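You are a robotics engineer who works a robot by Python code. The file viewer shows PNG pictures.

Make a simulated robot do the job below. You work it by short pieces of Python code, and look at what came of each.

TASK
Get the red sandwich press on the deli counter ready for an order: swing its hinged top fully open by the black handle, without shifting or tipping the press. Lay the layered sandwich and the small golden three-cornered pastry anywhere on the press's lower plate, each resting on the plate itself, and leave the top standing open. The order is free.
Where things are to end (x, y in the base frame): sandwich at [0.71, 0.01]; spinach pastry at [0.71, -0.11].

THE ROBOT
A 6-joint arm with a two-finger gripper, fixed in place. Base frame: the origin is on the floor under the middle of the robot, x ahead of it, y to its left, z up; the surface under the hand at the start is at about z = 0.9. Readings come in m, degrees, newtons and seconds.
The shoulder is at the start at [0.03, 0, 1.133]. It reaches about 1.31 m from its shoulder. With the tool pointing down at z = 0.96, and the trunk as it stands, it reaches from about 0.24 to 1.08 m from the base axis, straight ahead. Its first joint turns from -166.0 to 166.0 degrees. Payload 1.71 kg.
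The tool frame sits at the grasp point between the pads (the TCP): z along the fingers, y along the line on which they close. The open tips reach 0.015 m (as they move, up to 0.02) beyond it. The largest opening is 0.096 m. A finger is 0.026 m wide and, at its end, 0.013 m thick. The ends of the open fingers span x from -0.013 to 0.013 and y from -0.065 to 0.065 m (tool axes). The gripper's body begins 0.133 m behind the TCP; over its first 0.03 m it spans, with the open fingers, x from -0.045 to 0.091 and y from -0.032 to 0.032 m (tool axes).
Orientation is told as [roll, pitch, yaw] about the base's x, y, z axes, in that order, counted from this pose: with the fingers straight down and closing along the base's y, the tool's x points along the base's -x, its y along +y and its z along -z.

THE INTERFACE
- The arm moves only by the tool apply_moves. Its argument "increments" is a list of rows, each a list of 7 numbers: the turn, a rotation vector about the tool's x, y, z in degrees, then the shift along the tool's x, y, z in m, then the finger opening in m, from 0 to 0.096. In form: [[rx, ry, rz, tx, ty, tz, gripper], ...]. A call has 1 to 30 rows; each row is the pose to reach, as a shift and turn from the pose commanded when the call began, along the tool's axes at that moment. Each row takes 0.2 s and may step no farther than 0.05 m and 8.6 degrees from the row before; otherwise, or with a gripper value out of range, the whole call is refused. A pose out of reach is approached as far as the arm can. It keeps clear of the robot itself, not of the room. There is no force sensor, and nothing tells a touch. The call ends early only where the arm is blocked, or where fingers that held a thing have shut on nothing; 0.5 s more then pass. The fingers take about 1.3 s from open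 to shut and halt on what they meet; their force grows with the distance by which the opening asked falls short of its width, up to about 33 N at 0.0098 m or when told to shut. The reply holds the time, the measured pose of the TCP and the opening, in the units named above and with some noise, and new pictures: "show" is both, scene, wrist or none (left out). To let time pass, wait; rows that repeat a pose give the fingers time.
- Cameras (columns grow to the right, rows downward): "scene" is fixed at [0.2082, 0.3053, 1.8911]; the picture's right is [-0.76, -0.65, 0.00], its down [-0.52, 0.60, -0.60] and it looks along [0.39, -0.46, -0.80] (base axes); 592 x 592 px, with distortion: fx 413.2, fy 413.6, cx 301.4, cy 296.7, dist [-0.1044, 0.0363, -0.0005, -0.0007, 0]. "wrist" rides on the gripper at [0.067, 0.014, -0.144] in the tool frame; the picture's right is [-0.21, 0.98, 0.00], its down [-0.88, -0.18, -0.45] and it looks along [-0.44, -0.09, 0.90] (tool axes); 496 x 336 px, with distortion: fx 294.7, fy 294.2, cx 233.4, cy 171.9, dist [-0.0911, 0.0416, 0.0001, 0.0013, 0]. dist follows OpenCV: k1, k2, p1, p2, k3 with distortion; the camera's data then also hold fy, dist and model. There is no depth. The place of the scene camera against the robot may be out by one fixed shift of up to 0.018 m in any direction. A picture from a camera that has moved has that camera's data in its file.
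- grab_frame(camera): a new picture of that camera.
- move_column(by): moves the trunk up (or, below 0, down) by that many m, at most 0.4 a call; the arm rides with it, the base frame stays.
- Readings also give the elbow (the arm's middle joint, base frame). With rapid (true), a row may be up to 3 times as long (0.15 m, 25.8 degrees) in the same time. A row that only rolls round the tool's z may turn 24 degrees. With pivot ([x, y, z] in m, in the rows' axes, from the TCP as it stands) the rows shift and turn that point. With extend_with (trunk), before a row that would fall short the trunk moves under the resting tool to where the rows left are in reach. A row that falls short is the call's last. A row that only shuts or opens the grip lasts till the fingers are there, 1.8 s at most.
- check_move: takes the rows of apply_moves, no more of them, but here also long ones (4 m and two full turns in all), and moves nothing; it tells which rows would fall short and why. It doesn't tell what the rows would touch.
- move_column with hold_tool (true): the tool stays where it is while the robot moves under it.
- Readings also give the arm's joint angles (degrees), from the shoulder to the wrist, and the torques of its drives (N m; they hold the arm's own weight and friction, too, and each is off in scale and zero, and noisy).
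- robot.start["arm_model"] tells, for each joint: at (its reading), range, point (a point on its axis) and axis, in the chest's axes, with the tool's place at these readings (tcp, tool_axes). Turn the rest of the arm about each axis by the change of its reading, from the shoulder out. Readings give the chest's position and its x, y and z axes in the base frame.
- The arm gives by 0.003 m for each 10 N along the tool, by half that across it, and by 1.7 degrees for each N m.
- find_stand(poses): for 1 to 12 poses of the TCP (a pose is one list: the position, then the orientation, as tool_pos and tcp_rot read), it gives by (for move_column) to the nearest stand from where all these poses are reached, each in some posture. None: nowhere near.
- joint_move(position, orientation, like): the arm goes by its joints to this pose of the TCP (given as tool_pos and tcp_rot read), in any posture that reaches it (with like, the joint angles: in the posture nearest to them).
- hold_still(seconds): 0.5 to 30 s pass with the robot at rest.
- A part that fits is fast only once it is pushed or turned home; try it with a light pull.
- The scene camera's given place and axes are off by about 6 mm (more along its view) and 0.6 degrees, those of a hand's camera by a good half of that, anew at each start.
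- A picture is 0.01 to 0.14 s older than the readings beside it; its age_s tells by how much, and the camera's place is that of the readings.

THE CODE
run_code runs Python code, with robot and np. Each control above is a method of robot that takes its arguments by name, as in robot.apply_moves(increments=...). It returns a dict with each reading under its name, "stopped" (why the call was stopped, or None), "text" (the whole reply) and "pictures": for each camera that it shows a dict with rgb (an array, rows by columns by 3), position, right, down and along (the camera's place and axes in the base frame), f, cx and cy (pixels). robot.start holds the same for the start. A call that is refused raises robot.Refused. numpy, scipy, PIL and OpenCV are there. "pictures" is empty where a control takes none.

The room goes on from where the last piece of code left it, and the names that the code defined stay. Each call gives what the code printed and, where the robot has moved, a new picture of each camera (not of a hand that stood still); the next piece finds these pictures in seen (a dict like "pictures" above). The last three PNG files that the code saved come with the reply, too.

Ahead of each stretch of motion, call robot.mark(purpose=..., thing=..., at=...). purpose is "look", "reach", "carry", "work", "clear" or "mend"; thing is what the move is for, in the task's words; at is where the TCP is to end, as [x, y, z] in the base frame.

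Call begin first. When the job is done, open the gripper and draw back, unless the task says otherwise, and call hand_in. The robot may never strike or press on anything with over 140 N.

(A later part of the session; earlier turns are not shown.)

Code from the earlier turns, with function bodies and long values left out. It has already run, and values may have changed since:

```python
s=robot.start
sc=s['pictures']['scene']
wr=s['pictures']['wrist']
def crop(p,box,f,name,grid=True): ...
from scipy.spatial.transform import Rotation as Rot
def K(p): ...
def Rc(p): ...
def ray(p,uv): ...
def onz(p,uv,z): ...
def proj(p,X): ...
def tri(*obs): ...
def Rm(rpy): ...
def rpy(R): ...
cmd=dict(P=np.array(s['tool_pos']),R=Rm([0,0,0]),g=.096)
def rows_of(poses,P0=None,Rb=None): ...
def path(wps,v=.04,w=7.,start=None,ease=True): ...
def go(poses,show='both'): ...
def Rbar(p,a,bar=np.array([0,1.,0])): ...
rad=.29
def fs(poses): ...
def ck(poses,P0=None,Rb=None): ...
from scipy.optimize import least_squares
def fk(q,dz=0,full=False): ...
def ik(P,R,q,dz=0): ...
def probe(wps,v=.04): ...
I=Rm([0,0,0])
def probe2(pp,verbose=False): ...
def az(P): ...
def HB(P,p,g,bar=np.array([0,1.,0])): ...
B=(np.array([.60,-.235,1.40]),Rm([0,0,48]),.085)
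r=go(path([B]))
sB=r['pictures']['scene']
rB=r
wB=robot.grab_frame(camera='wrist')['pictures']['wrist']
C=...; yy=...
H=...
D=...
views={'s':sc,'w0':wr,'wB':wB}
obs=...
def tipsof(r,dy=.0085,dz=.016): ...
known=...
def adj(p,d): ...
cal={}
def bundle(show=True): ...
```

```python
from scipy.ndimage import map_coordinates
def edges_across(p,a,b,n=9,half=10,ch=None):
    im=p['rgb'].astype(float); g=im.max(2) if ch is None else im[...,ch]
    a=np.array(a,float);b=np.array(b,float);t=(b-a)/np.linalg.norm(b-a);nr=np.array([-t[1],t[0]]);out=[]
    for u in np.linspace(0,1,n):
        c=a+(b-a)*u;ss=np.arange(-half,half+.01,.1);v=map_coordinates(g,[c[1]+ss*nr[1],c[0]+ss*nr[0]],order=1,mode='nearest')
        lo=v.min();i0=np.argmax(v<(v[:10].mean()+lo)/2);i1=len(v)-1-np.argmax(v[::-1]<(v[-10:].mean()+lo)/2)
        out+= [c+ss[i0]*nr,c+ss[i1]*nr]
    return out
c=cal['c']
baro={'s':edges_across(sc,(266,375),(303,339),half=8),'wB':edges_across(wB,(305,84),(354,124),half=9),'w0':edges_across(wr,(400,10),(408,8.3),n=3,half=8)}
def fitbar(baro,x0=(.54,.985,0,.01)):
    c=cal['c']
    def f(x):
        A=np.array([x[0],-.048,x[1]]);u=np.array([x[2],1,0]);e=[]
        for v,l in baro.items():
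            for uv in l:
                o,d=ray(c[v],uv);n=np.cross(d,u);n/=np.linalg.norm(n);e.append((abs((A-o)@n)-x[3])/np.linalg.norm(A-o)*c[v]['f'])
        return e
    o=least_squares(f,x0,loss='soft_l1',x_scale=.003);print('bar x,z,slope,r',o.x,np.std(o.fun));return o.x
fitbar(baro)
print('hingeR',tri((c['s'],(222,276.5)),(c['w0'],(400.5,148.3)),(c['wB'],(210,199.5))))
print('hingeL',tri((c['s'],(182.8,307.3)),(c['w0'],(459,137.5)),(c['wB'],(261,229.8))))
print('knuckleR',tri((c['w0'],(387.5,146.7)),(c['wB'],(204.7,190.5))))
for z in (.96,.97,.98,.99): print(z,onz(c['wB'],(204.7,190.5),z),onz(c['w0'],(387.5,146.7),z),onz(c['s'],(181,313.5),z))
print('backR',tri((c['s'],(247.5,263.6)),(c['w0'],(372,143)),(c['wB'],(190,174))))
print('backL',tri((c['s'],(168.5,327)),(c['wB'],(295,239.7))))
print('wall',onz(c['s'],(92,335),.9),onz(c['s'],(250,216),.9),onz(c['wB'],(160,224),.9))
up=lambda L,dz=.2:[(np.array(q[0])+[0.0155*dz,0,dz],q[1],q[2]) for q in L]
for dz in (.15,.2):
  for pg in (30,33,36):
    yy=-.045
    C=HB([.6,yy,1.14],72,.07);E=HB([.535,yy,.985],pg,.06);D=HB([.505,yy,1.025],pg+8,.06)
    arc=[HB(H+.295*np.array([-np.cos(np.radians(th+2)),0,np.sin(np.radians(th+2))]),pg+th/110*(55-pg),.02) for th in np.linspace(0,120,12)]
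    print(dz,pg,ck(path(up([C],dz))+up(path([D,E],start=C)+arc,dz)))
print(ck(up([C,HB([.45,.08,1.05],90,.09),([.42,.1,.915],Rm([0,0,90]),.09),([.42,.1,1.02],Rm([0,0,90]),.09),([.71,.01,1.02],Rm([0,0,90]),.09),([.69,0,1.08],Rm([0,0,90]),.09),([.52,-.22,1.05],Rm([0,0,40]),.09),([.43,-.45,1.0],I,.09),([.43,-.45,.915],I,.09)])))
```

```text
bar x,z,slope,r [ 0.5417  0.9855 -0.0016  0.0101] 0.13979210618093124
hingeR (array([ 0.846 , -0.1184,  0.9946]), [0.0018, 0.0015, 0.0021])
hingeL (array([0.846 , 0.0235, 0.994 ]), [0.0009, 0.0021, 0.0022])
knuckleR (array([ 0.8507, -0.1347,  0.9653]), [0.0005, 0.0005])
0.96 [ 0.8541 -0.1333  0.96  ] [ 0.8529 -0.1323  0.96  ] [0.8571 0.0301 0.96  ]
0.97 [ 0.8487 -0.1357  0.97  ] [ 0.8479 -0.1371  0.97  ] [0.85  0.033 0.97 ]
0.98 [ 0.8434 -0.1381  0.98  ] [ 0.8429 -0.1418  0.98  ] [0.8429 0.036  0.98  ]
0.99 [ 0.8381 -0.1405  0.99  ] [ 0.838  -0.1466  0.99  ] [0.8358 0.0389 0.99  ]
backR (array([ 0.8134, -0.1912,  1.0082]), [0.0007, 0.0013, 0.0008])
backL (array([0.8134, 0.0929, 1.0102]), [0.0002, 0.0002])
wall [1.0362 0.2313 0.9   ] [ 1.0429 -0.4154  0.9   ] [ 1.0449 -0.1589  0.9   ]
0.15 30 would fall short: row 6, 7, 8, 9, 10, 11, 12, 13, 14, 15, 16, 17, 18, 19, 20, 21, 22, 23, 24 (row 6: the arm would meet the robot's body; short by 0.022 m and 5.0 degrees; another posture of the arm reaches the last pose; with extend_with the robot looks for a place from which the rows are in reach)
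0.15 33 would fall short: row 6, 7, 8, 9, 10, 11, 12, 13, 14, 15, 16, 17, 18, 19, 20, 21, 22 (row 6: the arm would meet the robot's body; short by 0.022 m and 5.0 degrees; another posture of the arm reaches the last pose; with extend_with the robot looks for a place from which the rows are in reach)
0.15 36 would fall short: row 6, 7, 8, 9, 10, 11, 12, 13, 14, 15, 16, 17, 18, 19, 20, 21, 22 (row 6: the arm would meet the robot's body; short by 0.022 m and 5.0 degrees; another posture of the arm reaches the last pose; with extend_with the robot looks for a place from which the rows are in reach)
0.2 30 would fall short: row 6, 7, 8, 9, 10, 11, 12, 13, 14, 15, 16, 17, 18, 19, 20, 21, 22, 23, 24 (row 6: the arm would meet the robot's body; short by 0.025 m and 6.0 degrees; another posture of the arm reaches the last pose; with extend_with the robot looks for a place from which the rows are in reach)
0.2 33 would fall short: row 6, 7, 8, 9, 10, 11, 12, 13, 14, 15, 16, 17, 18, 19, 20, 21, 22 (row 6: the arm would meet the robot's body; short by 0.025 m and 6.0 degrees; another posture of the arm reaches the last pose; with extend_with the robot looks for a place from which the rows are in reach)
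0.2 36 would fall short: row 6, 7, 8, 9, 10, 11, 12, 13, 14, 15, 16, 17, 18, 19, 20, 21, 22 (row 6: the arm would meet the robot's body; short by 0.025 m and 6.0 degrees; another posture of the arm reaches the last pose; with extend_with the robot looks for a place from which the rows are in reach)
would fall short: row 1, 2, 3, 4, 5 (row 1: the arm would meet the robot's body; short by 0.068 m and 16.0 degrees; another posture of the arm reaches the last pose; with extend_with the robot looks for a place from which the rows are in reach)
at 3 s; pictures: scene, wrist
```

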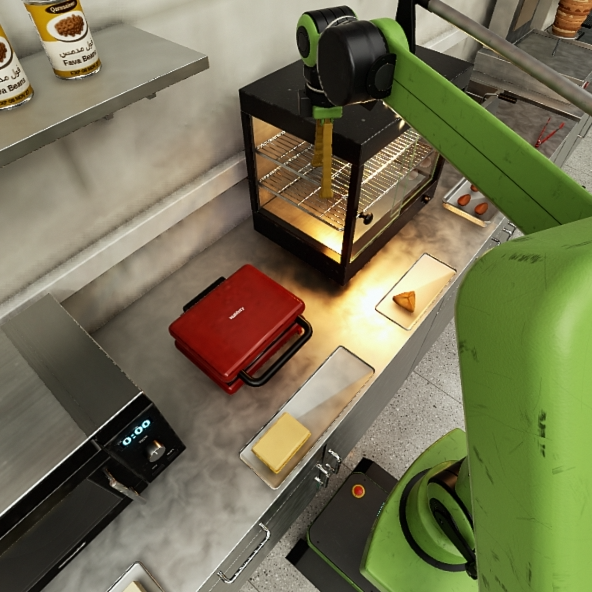

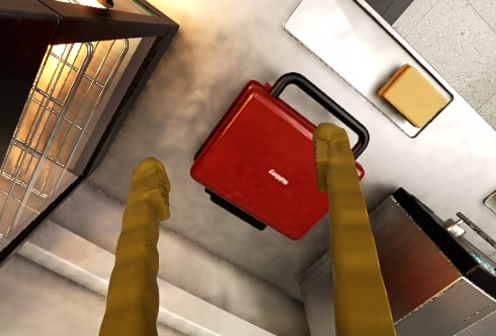

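```python
for dz in (.15,.2):
  for pg in (30,33,36):
    yy=-.045
    C=HB([.6,yy,1.14],88,.07);E=HB([.54,yy,.985],pg,.06);D=HB([.505,yy,1.025],pg+8,.06)
    arc=[HB(H+.295*np.array([-np.cos(np.radians(th+2)),0,np.sin(np.radians(th+2))]),pg+th/110*(55-pg),.02) for th in np.linspace(0,120,10)]
    print(dz,pg,ck(up([C],dz)+up(path([D,E],start=C)+arc,dz)))
print(ck(up([C,HB([.45,.08,1.05],90,.09),([.42,.1,.915],Rm([0,0,90]),.09),([.42,.1,1.02],Rm([0,0,90]),.09),([.71,.01,1.02],Rm([0,0,90]),.09),([.69,0,1.08],Rm([0,0,90]),.09),([.54,-.22,1.05],Rm([0,0,40]),.09),([.43,-.45,1.0],I,.09),([.43,-.45,.915],I,.09)])))
for z in (1.56,1.58,1.6,1.62): print('shelf',z,onz(c['s'],(208,57),z),onz(c['s'],(0,150),z),onz(c['s'],(125,23),z), onz(c['s'],(208.5,67),z-.025))
print('rail',tri((c['s'],(250,216)),(c['wB'],(86,178))))
for n,(a,b,w) in dict(railfront=((60,283),(240,161),(200,303)),railback=((60,274),(240,153),(200,345)),raillow=((63,301),(240,183),(200,298))).items():
    o,d1=ray(c['s'],a);_,d2=ray(c['s'],b);nn=np.cross(d1,d2)
    for w in [(160,277),(160,313),(160,328)]:
        o2,d=ray(c['wB'],w);print(n,w,o2+d*((o-o2)@nn)/(d@nn))
```

```text
0.15 30 every row is in reach
0.15 33 every row is in reach
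0.15 36 every row is in reach
0.2 30 every row is in reach
0.2 33 every row is in reach
0.2 36 every row is in reach
every row is in reach
shelf 1.56 [ 0.8543 -0.1979  1.56  ] [0.8602 0.1994 1.56  ] [ 1.1373 -0.2016  1.56  ] [ 0.8677 -0.2056  1.535 ]
shelf 1.58 [ 0.8144 -0.1676  1.58  ] [0.8199 0.2056 1.58  ] [ 1.0803 -0.171   1.58  ] [ 0.8298 -0.177   1.555 ]
shelf 1.6 [ 0.7745 -0.1372  1.6   ] [0.7796 0.2119 1.6   ] [ 1.0232 -0.1405  1.6   ] [ 0.792  -0.1483  1.575 ]
shelf 1.62 [ 0.7345 -0.1069  1.62  ] [0.7393 0.2181 1.62  ] [ 0.9661 -0.1099  1.62  ] [ 0.7541 -0.1197  1.595 ]
rail (array([ 0.9904, -0.3716,  0.9601]), [0.0009, 0.0009])
railfront (160, 277) [-0.7629 -0.6814  2.7881]
railfront (160, 313) [ 0.866  -0.1585  1.2904]
railfront (160, 328) [ 0.7658 -0.1907  1.3825]
railback (160, 277) [-0.4142 -0.5724  2.4559]
railback (160, 313) [ 1.0496 -0.0933  1.1464]
railback (160, 328) [ 0.8696 -0.1523  1.3075]
raillow (160, 277) [ 0.6695 -0.2337  1.4231]
raillow (160, 313) [ 0.5544 -0.2692  1.5347]
raillow (160, 328) [ 0.5516 -0.27    1.5374]
at 3 s; pictures: scene, wrist
```

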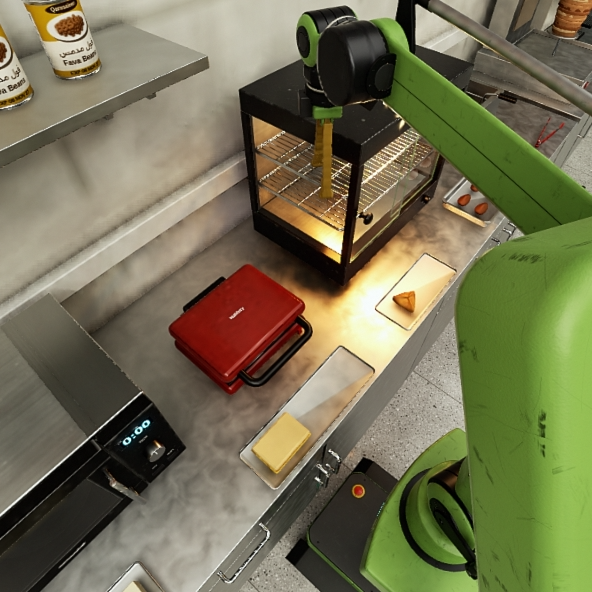

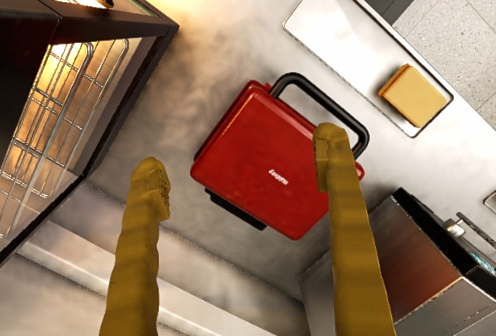

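```python
robot.mark(purpose='reach',thing='black handle of the sandwich press',at=[.543,-.045,.985])
C=HB([.603,-.045,1.34],88,.065)
pp=path([C]);t=ck(pp);print(t)
assert t.startswith('every')
r=go(pp);rC=r
wC=robot.grab_frame(camera='wrist')['pictures']['wrist'];sC=r['pictures']['scene']
r=robot.move_column(by=-.2);print(r['text']);rD=r
wD=robot.grab_frame(camera='wrist')['pictures']['wrist'];sD=robot.grab_frame(camera='scene')['pictures']['scene']
crop(wC,(0,0,496,336),3,'a.png');crop(wD,(0,0,496,336),3,'b.png')
```

```text
every row is in reach
t: 5.4
tool_pos: [0.6034, -0.044, 1.3409]
tcp_rot: [-2.1, 0.2, 90.0]
opening: 0.0657
joint angles: [4.6, -2.2, 0.0, 93.7, 0.0, 87.1, -94.6]
joint torques: [-0.59, -17.03, -0.97, -15.53, -0.07, -0.05, 0.48]
elbow: [0.0112, 0.0005, 1.632]
joints allow a turn about the tool's z of: [260.0, -70.0]
trunk travel left (down, up): [-0.3, 0.09]
chest position: [0.0189, 0.0003, 1.1323]
chest axes: [[0.9999, 0.0001, -0.0157], [-0.0001, 1.0, 0.0], [0.0157, 0.0, 0.9999]]
cmd [ 0.603 -0.045  1.34 ] [-1.9906  0.2316 89.9919] err [0.0004 0.001  0.0009] [ 0.0316 -0.1094  0.0085]
t: 8.4
tool_pos: [0.603, -0.0436, 1.1407]
tcp_rot: [-2.1, 0.2, 90.0]
opening: 0.0657
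joint angles: [4.5, -1.9, 0.0, 93.7, 0.0, 87.0, -94.5]
joint torques: [-1.1, -16.56, -0.74, -15.49, -0.1, -0.11, 0.5]
elbow: [0.0139, 0.0037, 1.4306]
trunk travel left (down, up): [-0.1, 0.29]
chest position: [0.0148, 0.0003, 0.9335]
chest axes: [[0.9999, 0.0001, -0.0157], [-0.0001, 1.0, 0.0], [0.0157, 0.0, 0.9999]]
at 8 s; pictures: scene, wrist, a.png, b.png
```

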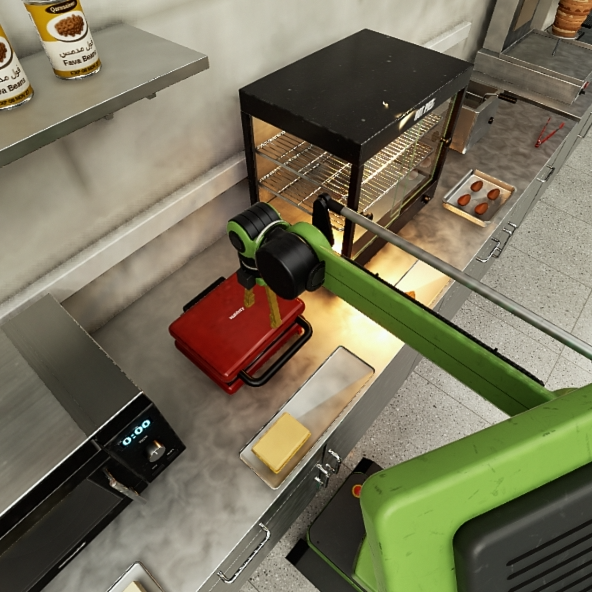

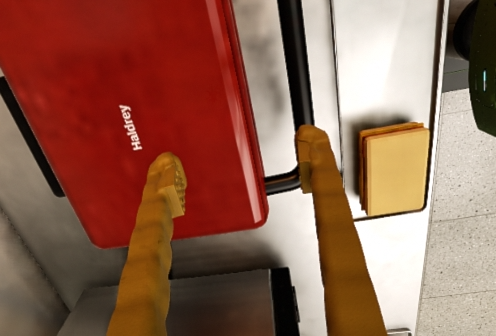

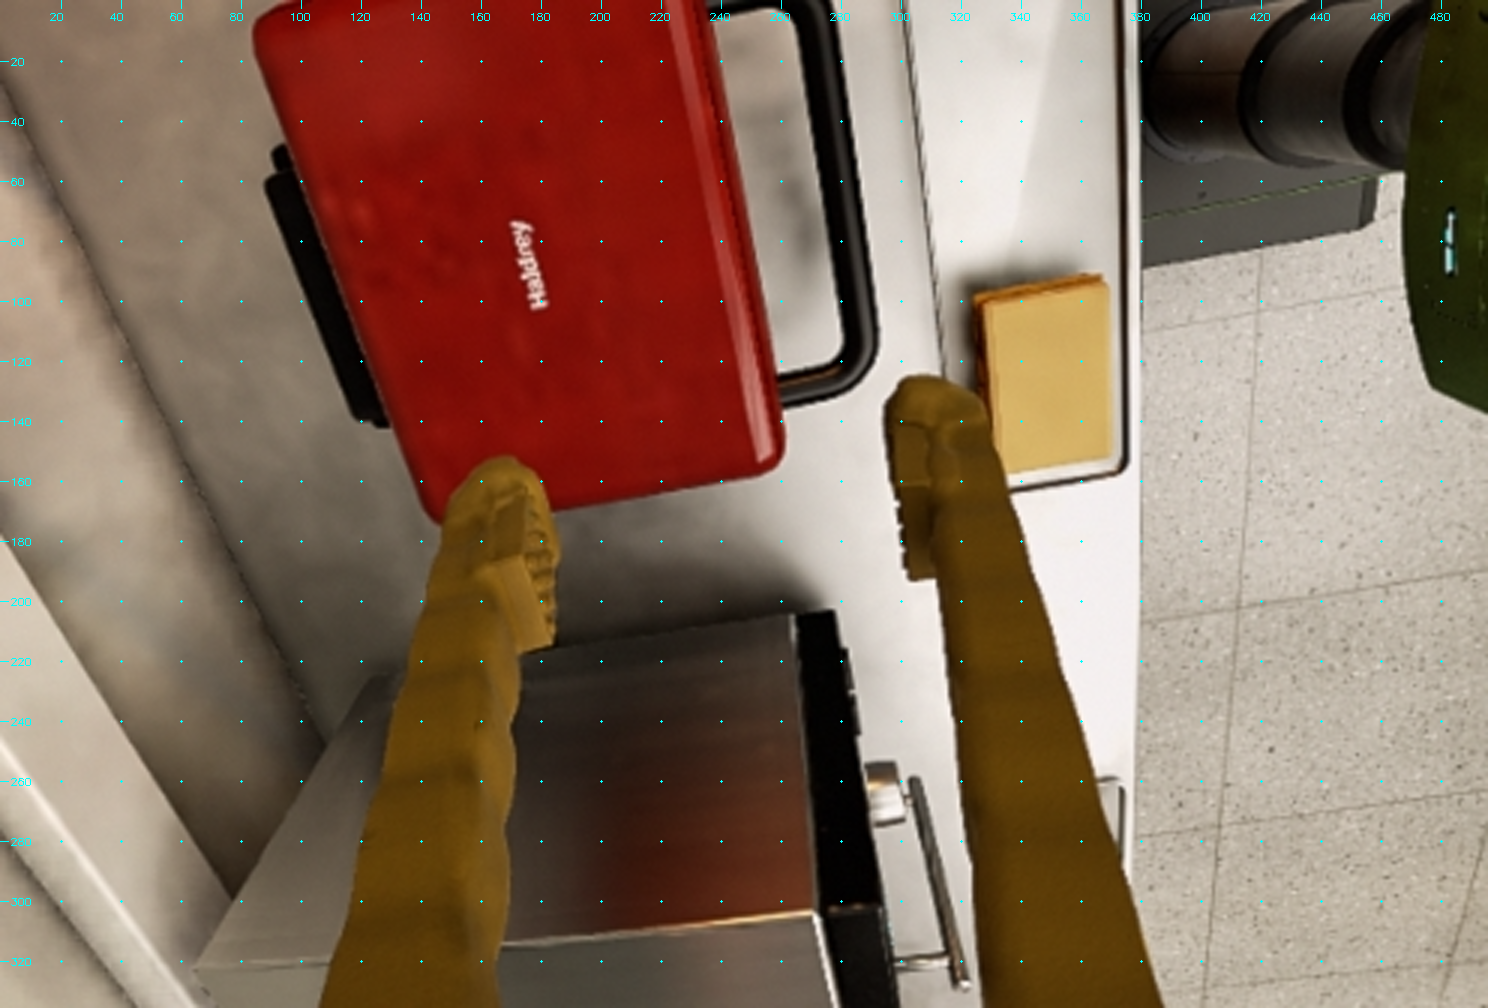

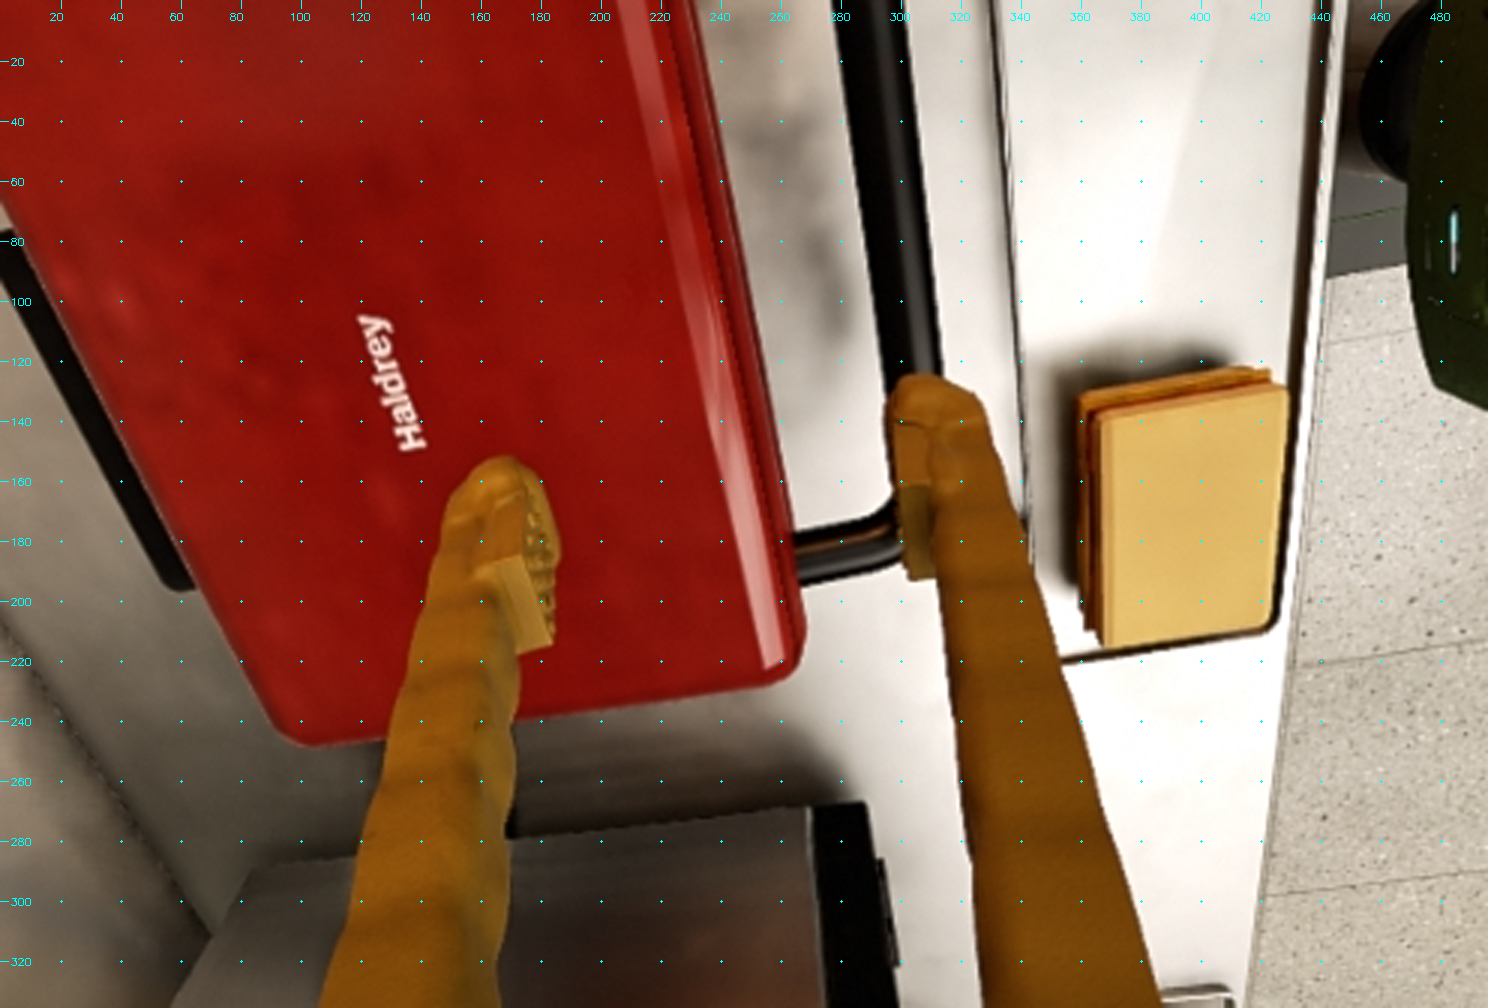

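```python
cmd['P']=cmd['P']+[0,0,-.2]
views.update(wC=wC,wD=wD)
obs['logo'].update(wC=(176,88.3),wD=(130.3,127))
obs['topL'].update(wC=(255,152.5),wD=(257.7,220.5))
obs['sa'].update(wC=(328.5,102),wD=(367,139.5))
obs['sb'].update(wC=(369,94),wD=(429,128))
obs['sc'].update(wC=(370,152),wD=(423.5,207))
obs['sd'].update(wD=(368,215))
obs['t1c'].update(wC=(374.8,156.5),wD=(424.5,209))
obs['mw'].update(wC=(277.7,203),wD=(287.5,267))
bundle()
baro['wC']=edges_across(wC,(273.5,15),(285.5,100),half=11);baro['wD']=edges_across(wD,(290,6),(304,112),half=18)
bar=fitbar(baro)
c=cal['c']
print('hingeR',tri((c['s'],(222,276.5)),(c['w0'],(400.5,148.3)),(c['wB'],(210,199.5)),(c['wC'],(88,60))))
print('hingeL',tri((c['s'],(182.8,307.3)),(c['w0'],(459,137.5)),(c['wB'],(261,229.8)),(c['wC'],(118,139)),(c['wD'],(56,195))))
print('knuckleR',tri((c['w0'],(387.5,146.7)),(c['wB'],(204.7,190.5)),(c['wC'],(90.3,49.5))))
# tangent lines in the xz plane of the hinge parts' far silhouettes
for n,L in dict(block=[('s',(202,290.3)),('w0',(430,143.5)),('wB',(235,215.5)),('wC',(102,100)),('wD',(27.5,145))],knuckle=[('w0',(391,146.7)),('wB',(207,192.7)),('wC',(91,53)),('wC',(123.7,141))]).items():
    for v,uv in L: print(n,v,[round(onz(c[v],uv,z)[0],4) for z in (.95,.97,.99,1.01)])
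E=HB([bar[0],-.045,bar[1]],28,.05);E=(E[0]+E[1][:,2]*.004,E[1],.05)
for pg in (26,28,30):
    E=HB([bar[0]+.003,-.045,bar[1]-.002],pg,.05);D=HB([.508,-.045,1.018],pg+7,.05);M=HB([.53,-.045,1.085],60,.055)
    pp=path([M,D,E]);print(pg,len(pp),ck(pp))
crop(wC,(70,30,150,160),8,'a.png')
```

```text
scene [ 0.0109  0.0057 -0.0016] [-0.1883  0.4973 -0.1556] wrist [-0.0006 -0.0004  0.0011] [ 0.0886 -0.2455 -0.1308]
logo [ 0.7077 -0.0488  1.0216] [0.1, 0.4, 0.5, 0.3, 0.2]
knob [ 0.5883 -0.1593  0.9264] [0.3, 0.5, 0.7]
topR [ 0.6104 -0.1877  1.0089] [0.2, 0.2, 0.3]
topL [0.6074 0.0861 1.0105] [0.7, 1.0, 0.4, 0.5]
rootR [ 0.5936 -0.1537  0.9922] [0.2, 0.5, 0.8]
cabtop [ 0.6035 -0.3707  1.3943] [0.2, 0.1]
cabbot [ 0.6001 -0.3696  0.9137] [0.6, 0.5, 1.0]
cabknob [ 0.5789 -0.4144  1.1699] [0.2, 0.1]
t2a [ 0.4829 -0.3747  0.9035] [0.2, 0.1]
t2b [ 0.4814 -0.6615  0.9119] [0.2, 0.1]
t1a [ 0.4806 -0.2051  0.9095] [0.6, 0.3]
t1c [0.3649 0.1849 0.9101] [0.7, 0.6, 0.2, 0.5]
t1d [0.4801 0.1827 0.9107] [0.4, 0.3]
sp1 [ 0.6567 -0.4533  1.397 ] [0.2, 0.1]
sa [0.4605 0.0422 0.9398] [0.2, 0.4, 0.5, 0.4]
sb [0.3835 0.0426 0.9357] [0.9, 1.5, 0.5, 0.1]
sc [0.3854 0.1558 0.9422] [0.1, 0.5, 0.6, 0.5]
sd [0.4595 0.1578 0.9387] [0.4, 0.6, 0.2]
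mw [0.5827 0.2556 0.9191] [0.4, 1.1, 0.0, 0.5]
[array([-0.2,  0.2]), array([-0. , -0.3]), array([0.2, 0.7]), array([ 0.5, -0.1])]
bar x,z,slope,r [ 0.542   0.9843 -0.0037  0.0103] 0.18993585773420343
hingeR (array([ 0.846, -0.12 ,  0.994]), [0.0018, 0.0016, 0.002, 0.0005])
hingeL (array([0.8465, 0.0215, 0.9925]), [0.0009, 0.0028, 0.0015, 0.0014, 0.001])
knuckleR (array([ 0.8507, -0.1362,  0.9647]), [0.0005, 0.0006, 0.0001])
block s [np.float64(0.8812), np.float64(0.8666), np.float64(0.852), np.float64(0.8375)]
block w0 [np.float64(0.8707), np.float64(0.8604), np.float64(0.8501), np.float64(0.8399)]
block wB [np.float64(0.8738), np.float64(0.8627), np.float64(0.8515), np.float64(0.8404)]
block wC [np.float64(0.8717), np.float64(0.8609), np.float64(0.8502), np.float64(0.8394)]
block wD [np.float64(0.8862), np.float64(0.868), np.float64(0.8499), np.float64(0.8318)]
knuckle w0 [np.float64(0.8592), np.float64(0.8493), np.float64(0.8393), np.float64(0.8294)]
knuckle wB [np.float64(0.8609), np.float64(0.8502), np.float64(0.8395), np.float64(0.8288)]
knuckle wC [np.float64(0.8592), np.float64(0.8489), np.float64(0.8386), np.float64(0.8282)]
knuckle wC [np.float64(0.86), np.float64(0.8496), np.float64(0.8393), np.float64(0.8289)]
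26 11 every row is in reach
28 10 every row is in reach
30 10 every row is in reach
at 8 s; pictures: scene, wrist, a.png
```

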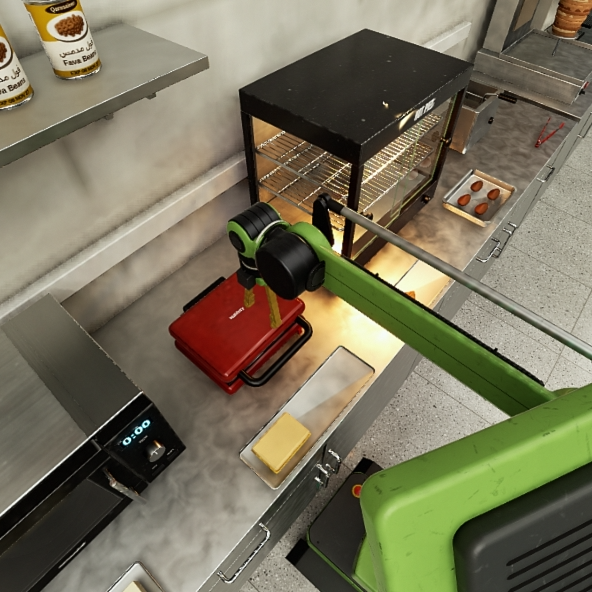

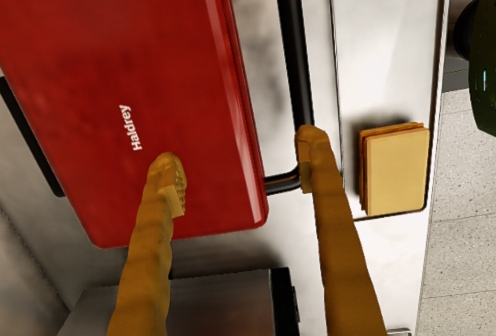

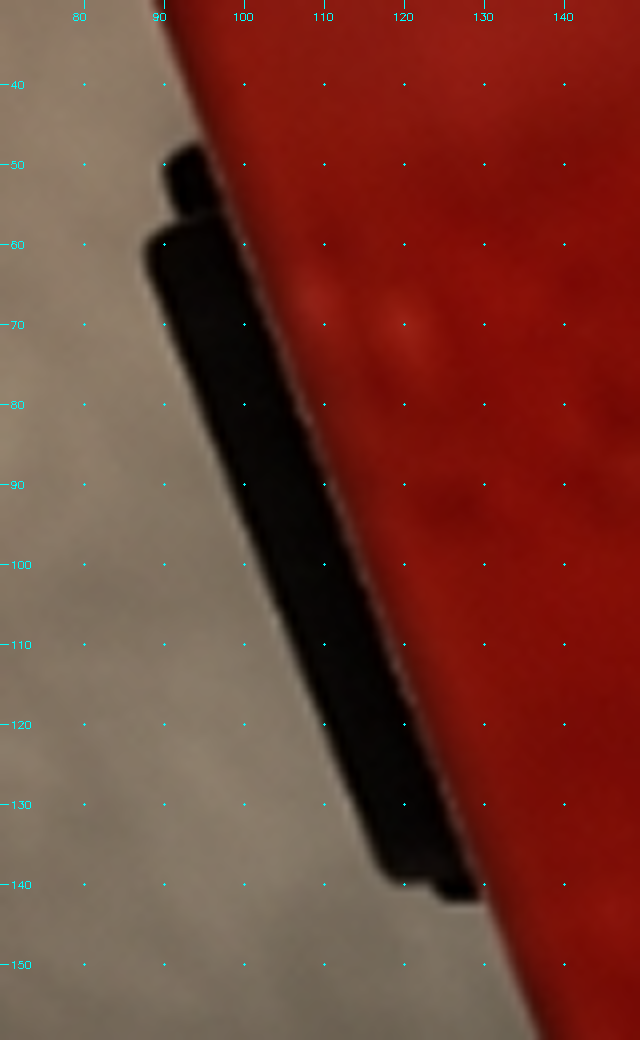

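```python
pg=26
E=HB([bar[0]+.0027,-.045,bar[1]-.0013],pg,.05);D=HB([.508,-.045,1.010],pg+6,.05);M=HB([.53,-.045,1.08],60,.055)
pp=path([M,D,E],v=.03,w=6.5);t=ck(pp);print(len(pp),t)
assert t.startswith('every')
robot.mark(purpose='reach',thing='black handle of the sandwich press',at=[float(x) for x in E[0]])
rE=go(pp)
wE=robot.grab_frame(camera='wrist')['pictures']['wrist'];sE=robot.grab_frame(camera='scene')['pictures']['scene']
crop(wE,(0,0,496,336),3,'a.png');crop(sE,(155,250,385,440),5,'b.png')
```

```text
12 every row is in reach
t: 11.2
tool_pos: [0.5431, -0.0442, 0.983]
tcp_rot: [-64.2, 1.9, 85.7]
opening: 0.0501
joint angles: [5.0, -20.5, 0.0, 131.2, -0.3, 24.9, -91.8]
joint torques: [-0.74, -2.43, -0.93, -12.88, -0.04, -1.1, 0.45]
elbow: [-0.1445, 0.0142, 1.4014]
joints allow a turn about the tool's z of: [260.0, -80.0]
trunk travel left (down, up): [-0.1, 0.29]
chest position: [0.0144, 0.0003, 0.9333]
chest axes: [[0.9999, -0.0002, -0.0153], [0.0002, 1.0, 0.0], [0.0153, 0.0, 0.9999]]
cmd [ 0.5447 -0.045   0.983 ] [-63.9856   2.0492  85.8096] err [-0.0016  0.0008  0.    ] [ 0.1329 -0.2247 -0.1022]
at 11 s; pictures: scene, wrist, a.png, b.png
```

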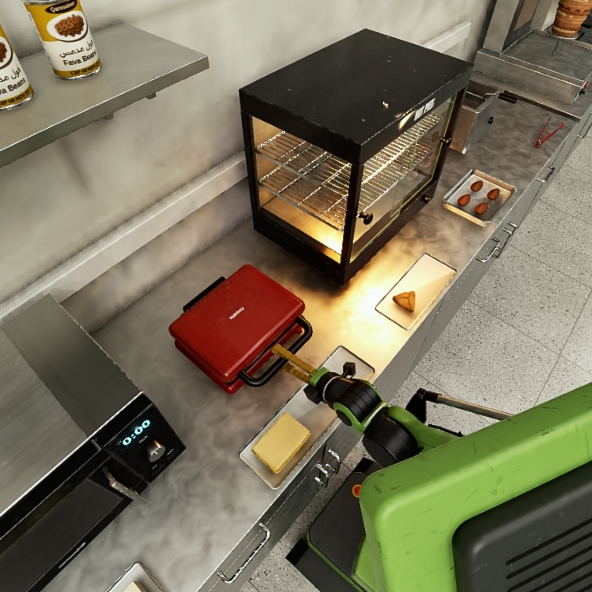

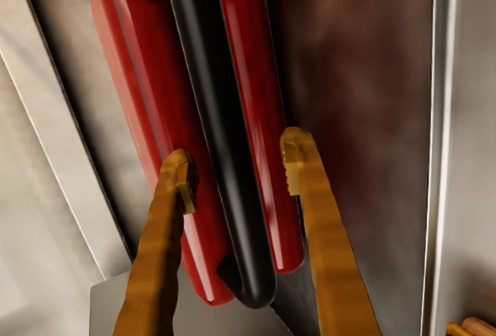

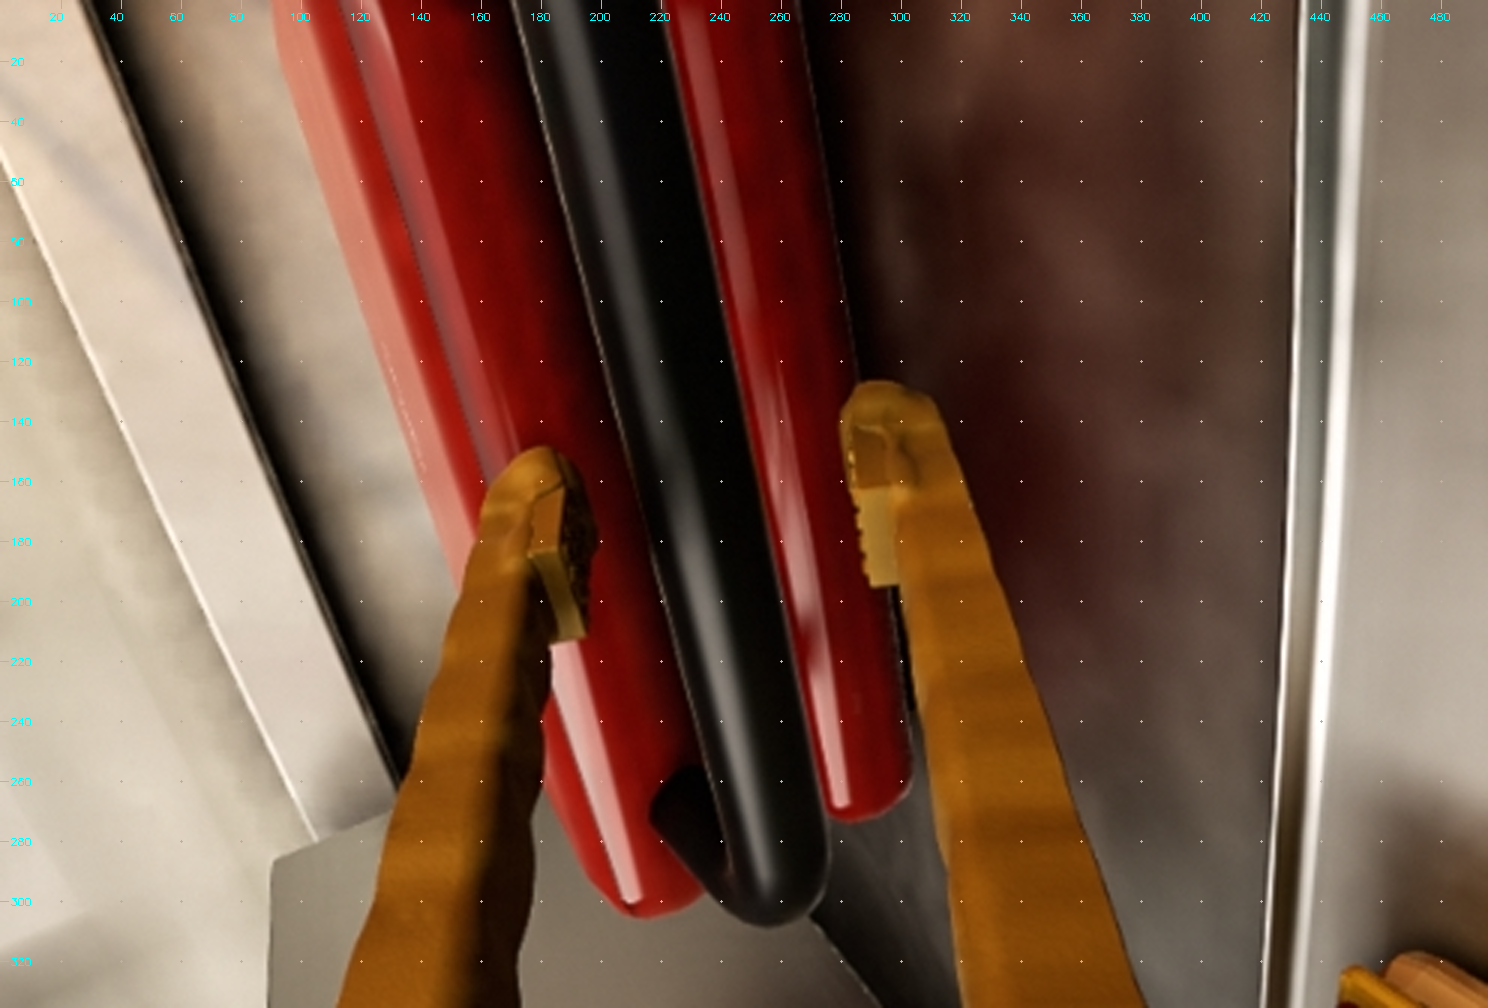

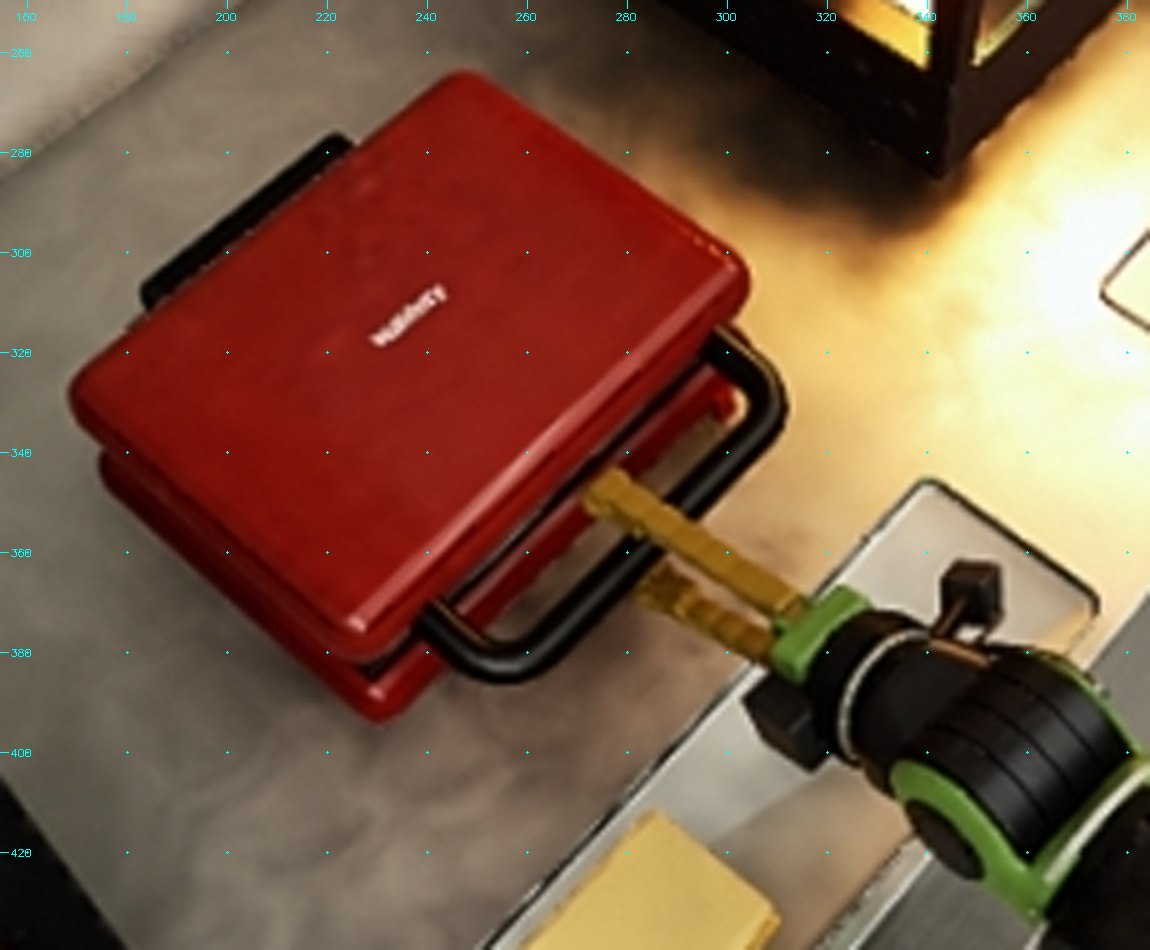

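```python
views['wE']=wE;cal['c']['wE']=adj(wE,cal['w']);c=cal['c']
baro['wE']=[(175,20),(225,20),(194.3,100),(240,100),(219.5,200),(260,200),(234.5,260),(272.5,260)]
bar=fitbar(baro)
PE=np.array(rE['tool_pos']);RE=Rm(rE['tcp_rot'])
print('bar in tool',RE.T@(np.array([bar[0],PE[1],bar[1]])-PE))
def onx(p,uv,x):
    o,d=ray(p,uv); return o+d*(x-o[0])/d[0]
def ony(p,uv,y):
    o,d=ray(p,uv); return o+d*(y-o[1])/d[1]
print('base highlight',tri((c['s'],(229.7,388)),(c['wE'],(280.5,268))))
print('topL',tri((c['s'],(226,374.3)),(c['wE'],(210.5,299))))
print('base bottom',onx(c['wE'],(282,100),.603))
print('base top',onx(c['wE'],(240,100),.606))
print('root',onx(c['wE'],(216.5,270),.599))
# pad corners in the tool frame (assuming x=+-0.012)
for uv,x in [((285,162.5),.012),((290,195),-.012),((186,183),.012),((194.5,212),-.012),((283,142),.012),((188,162),.012)]:
    o,d=ray(c['wE'],uv);o=RE.T@(o-PE);d=RE.T@d;print(uv,o+d*(x-o[0])/d[0])
for uv in [(230,383),(228,385),(227,381.5)]: print(uv,onx(c['s'],uv,.606),ony(c['s'],uv,.088))
print('rail',onx(c['wE'],(40,140),1.0),onx(c['wE'],(80,135),1.0))
o,d1=ray(c['s'],(60,283));_,d2=ray(c['s'],(240,161));nn=np.cross(d1,d2);o2,d=ray(c['wE'],(40,140));print('rail top front',o2+d*((o-o2)@nn)/(d@nn))
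g=np.clip((sE['rgb']/255.)**.5*255,0,255).astype(np.uint8);crop(g,(160,295,270,400),9,'a.png')
```

```text
bar x,z,slope,r [ 0.542   0.9854 -0.0039  0.0105] 0.39273049747950267
bar in tool [ 0.0002 -0.0017 -0.002 ]
base highlight (array([0.6038, 0.0882, 0.9395]), [0.001, 0.001])
topL (array([0.6055, 0.0857, 1.0097]), [0.0008, 0.0008])
base bottom [ 0.603  -0.0615  0.9114]
base top [ 0.606  -0.0696  0.945 ]
root [0.599  0.0557 0.9982]
(285, 162.5) [ 0.012   0.0233 -0.0277]
(290, 195) [-0.012   0.0245 -0.0158]
(186, 183) [ 0.012  -0.0203 -0.0299]
(194.5, 212) [-0.012  -0.0247 -0.0163]
(283, 142) [ 0.012   0.0259 -0.0042]
(188, 162) [ 0.012  -0.0229 -0.0067]
(230, 383) [0.606  0.082  0.9576] [0.5948 0.088  0.9831]
(228, 385) [0.606  0.0888 0.9572] [0.6075 0.088  0.9536]
(227, 381.5) [0.606  0.0885 0.9764] [0.6069 0.088  0.9743]
rail [ 1.     -0.0416  1.162 ] [ 1.     -0.0306  1.0964]
rail top front [ 1.0022 -0.0414  1.1625]
at 11 s; pictures: a.png
```

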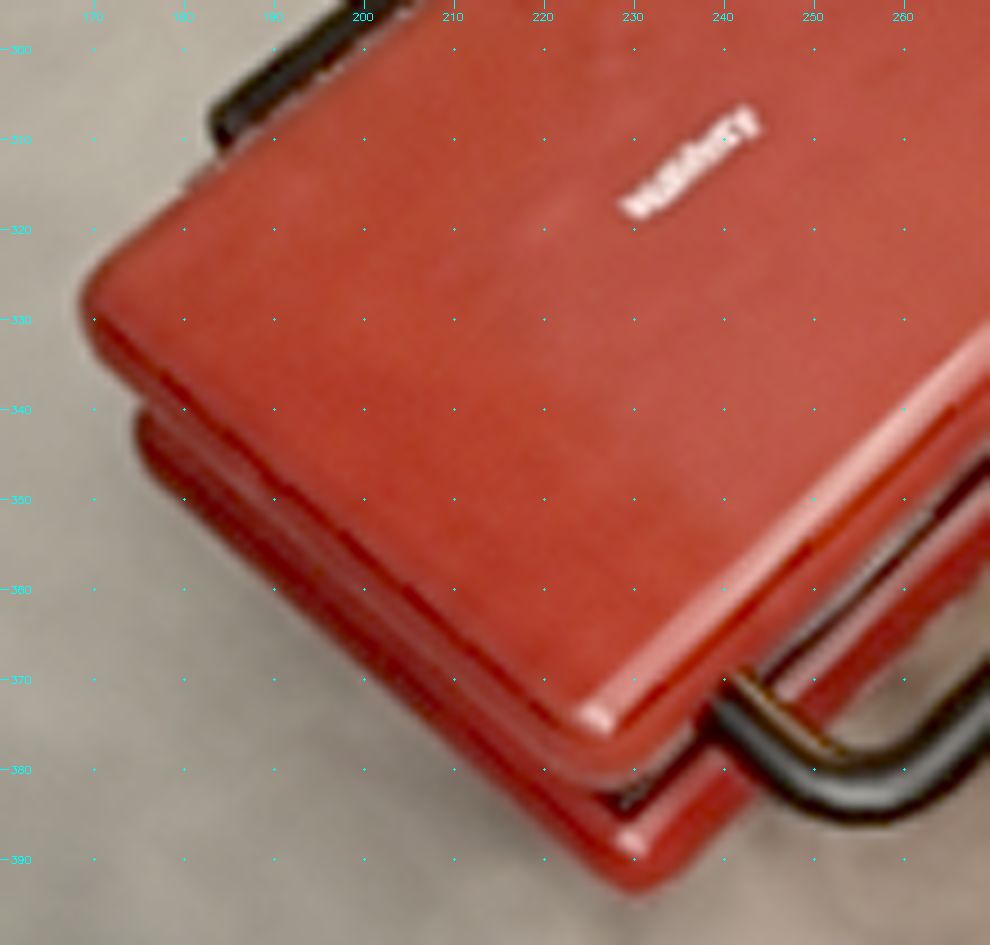

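```python
B0=np.array([bar[0],-.045,bar[1]]);H=np.array([.838,-.045,.962])
def barat(th): return H+Rot.from_rotvec([0,np.radians(th),0]).apply(B0-H)
def pitch(th): return 26+th*29/105
def lidpose(th,g,d=None):
    p=pitch(th)
    if d is None: d=min(-.004+.0103*np.radians(th-(p-26)),.002)
    P,R,_=HB(barat(th),p,g);return (P-R[:,2]*d,R,g)
G=.0145
robot.mark(purpose='reach',thing='black handle of the sandwich press',at=[float(x) for x in lidpose(0,G)[0]])
r=go([lidpose(0,.04),lidpose(0,G)]);r0=r
w_0=robot.grab_frame(camera='wrist')['pictures']['wrist']
assert .016<r['opening']<.024
pp=[lidpose(t,G) for t in (1.5,4.5,8.5,13,17.5,22,26.5,30.5,33.5,35)]
print(ck(pp+[lidpose(t,G) for t in range(40,121,5)]))
robot.mark(purpose='work',thing='hinged top of the sandwich press',at=[float(x) for x in lidpose(100,G)[0]])
r35=go(pp)
w35=robot.grab_frame(camera='wrist')['pictures']['wrist'];s35=robot.grab_frame(camera='scene')['pictures']['scene']
def gam(p,g=.6): return np.clip((p['rgb']/255.)**g*255,0,255).astype(np.uint8)
crop(gam(w_0),(0,0,496,336),3,'a.png');crop(gam(w35),(0,0,496,336),3,'b.png');crop(gam(s35),(155,230,335,405),6,'c.png')
```

```text
t: 12.2
tool_pos: [0.5448, -0.0447, 0.9846]
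tcp_rot: [-64.2, 2.0, 85.7]
opening: 0.0186
joint angles: [5.1, -20.5, 0.0, 130.9, -0.2, 25.0, -91.9]
joint torques: [-1.23, -6.42, -0.74, -9.84, -0.25, 0.64, 0.56]
elbow: [-0.1445, 0.0142, 1.4014]
joints allow a turn about the tool's z of: [260.0, -80.0]
trunk travel left (down, up): [-0.1, 0.29]
chest position: [0.0146, 0.0003, 0.9334]
chest axes: [[0.9999, -0.0002, -0.0154], [0.0002, 1.0, 0.0], [0.0154, 0.0, 0.9999]]
cmd [ 0.5456 -0.0453  0.9837] [-63.9854   2.0603  85.787 ] err [-0.0008  0.0006  0.0009] [ 0.0442 -0.2183 -0.0794]
every row is in reach
t: 14.6
tool_pos: [0.6061, -0.0439, 1.1523]
tcp_rot: [-53.9, 2.3, 86.6]
opening: 0.0186
joint angles: [4.3, -23.4, 0.0, 100.6, -0.8, 35.2, -91.7]
joint torques: [-3.26, -3.06, -0.79, -17.75, 0.21, -1.96, 0.55]
elbow: [-0.167, 0.0149, 1.3903]
joints allow a turn about the tool's z of: [260.0, -80.0]
trunk travel left (down, up): [-0.1, 0.29]
chest position: [0.0146, 0.0002, 0.9333]
chest axes: [[0.9999, 0.0001, -0.0155], [-0.0001, 1.0, 0.0001], [0.0155, -0.0001, 0.9999]]
cmd [ 0.6085 -0.045   1.1513] [-54.3058   2.1991  86.9427] err [-0.0024  0.0011  0.001 ] [-0.0779  0.4105 -0.3586]
at 15 s; pictures: scene, wrist, a.png, b.png, c.png
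```

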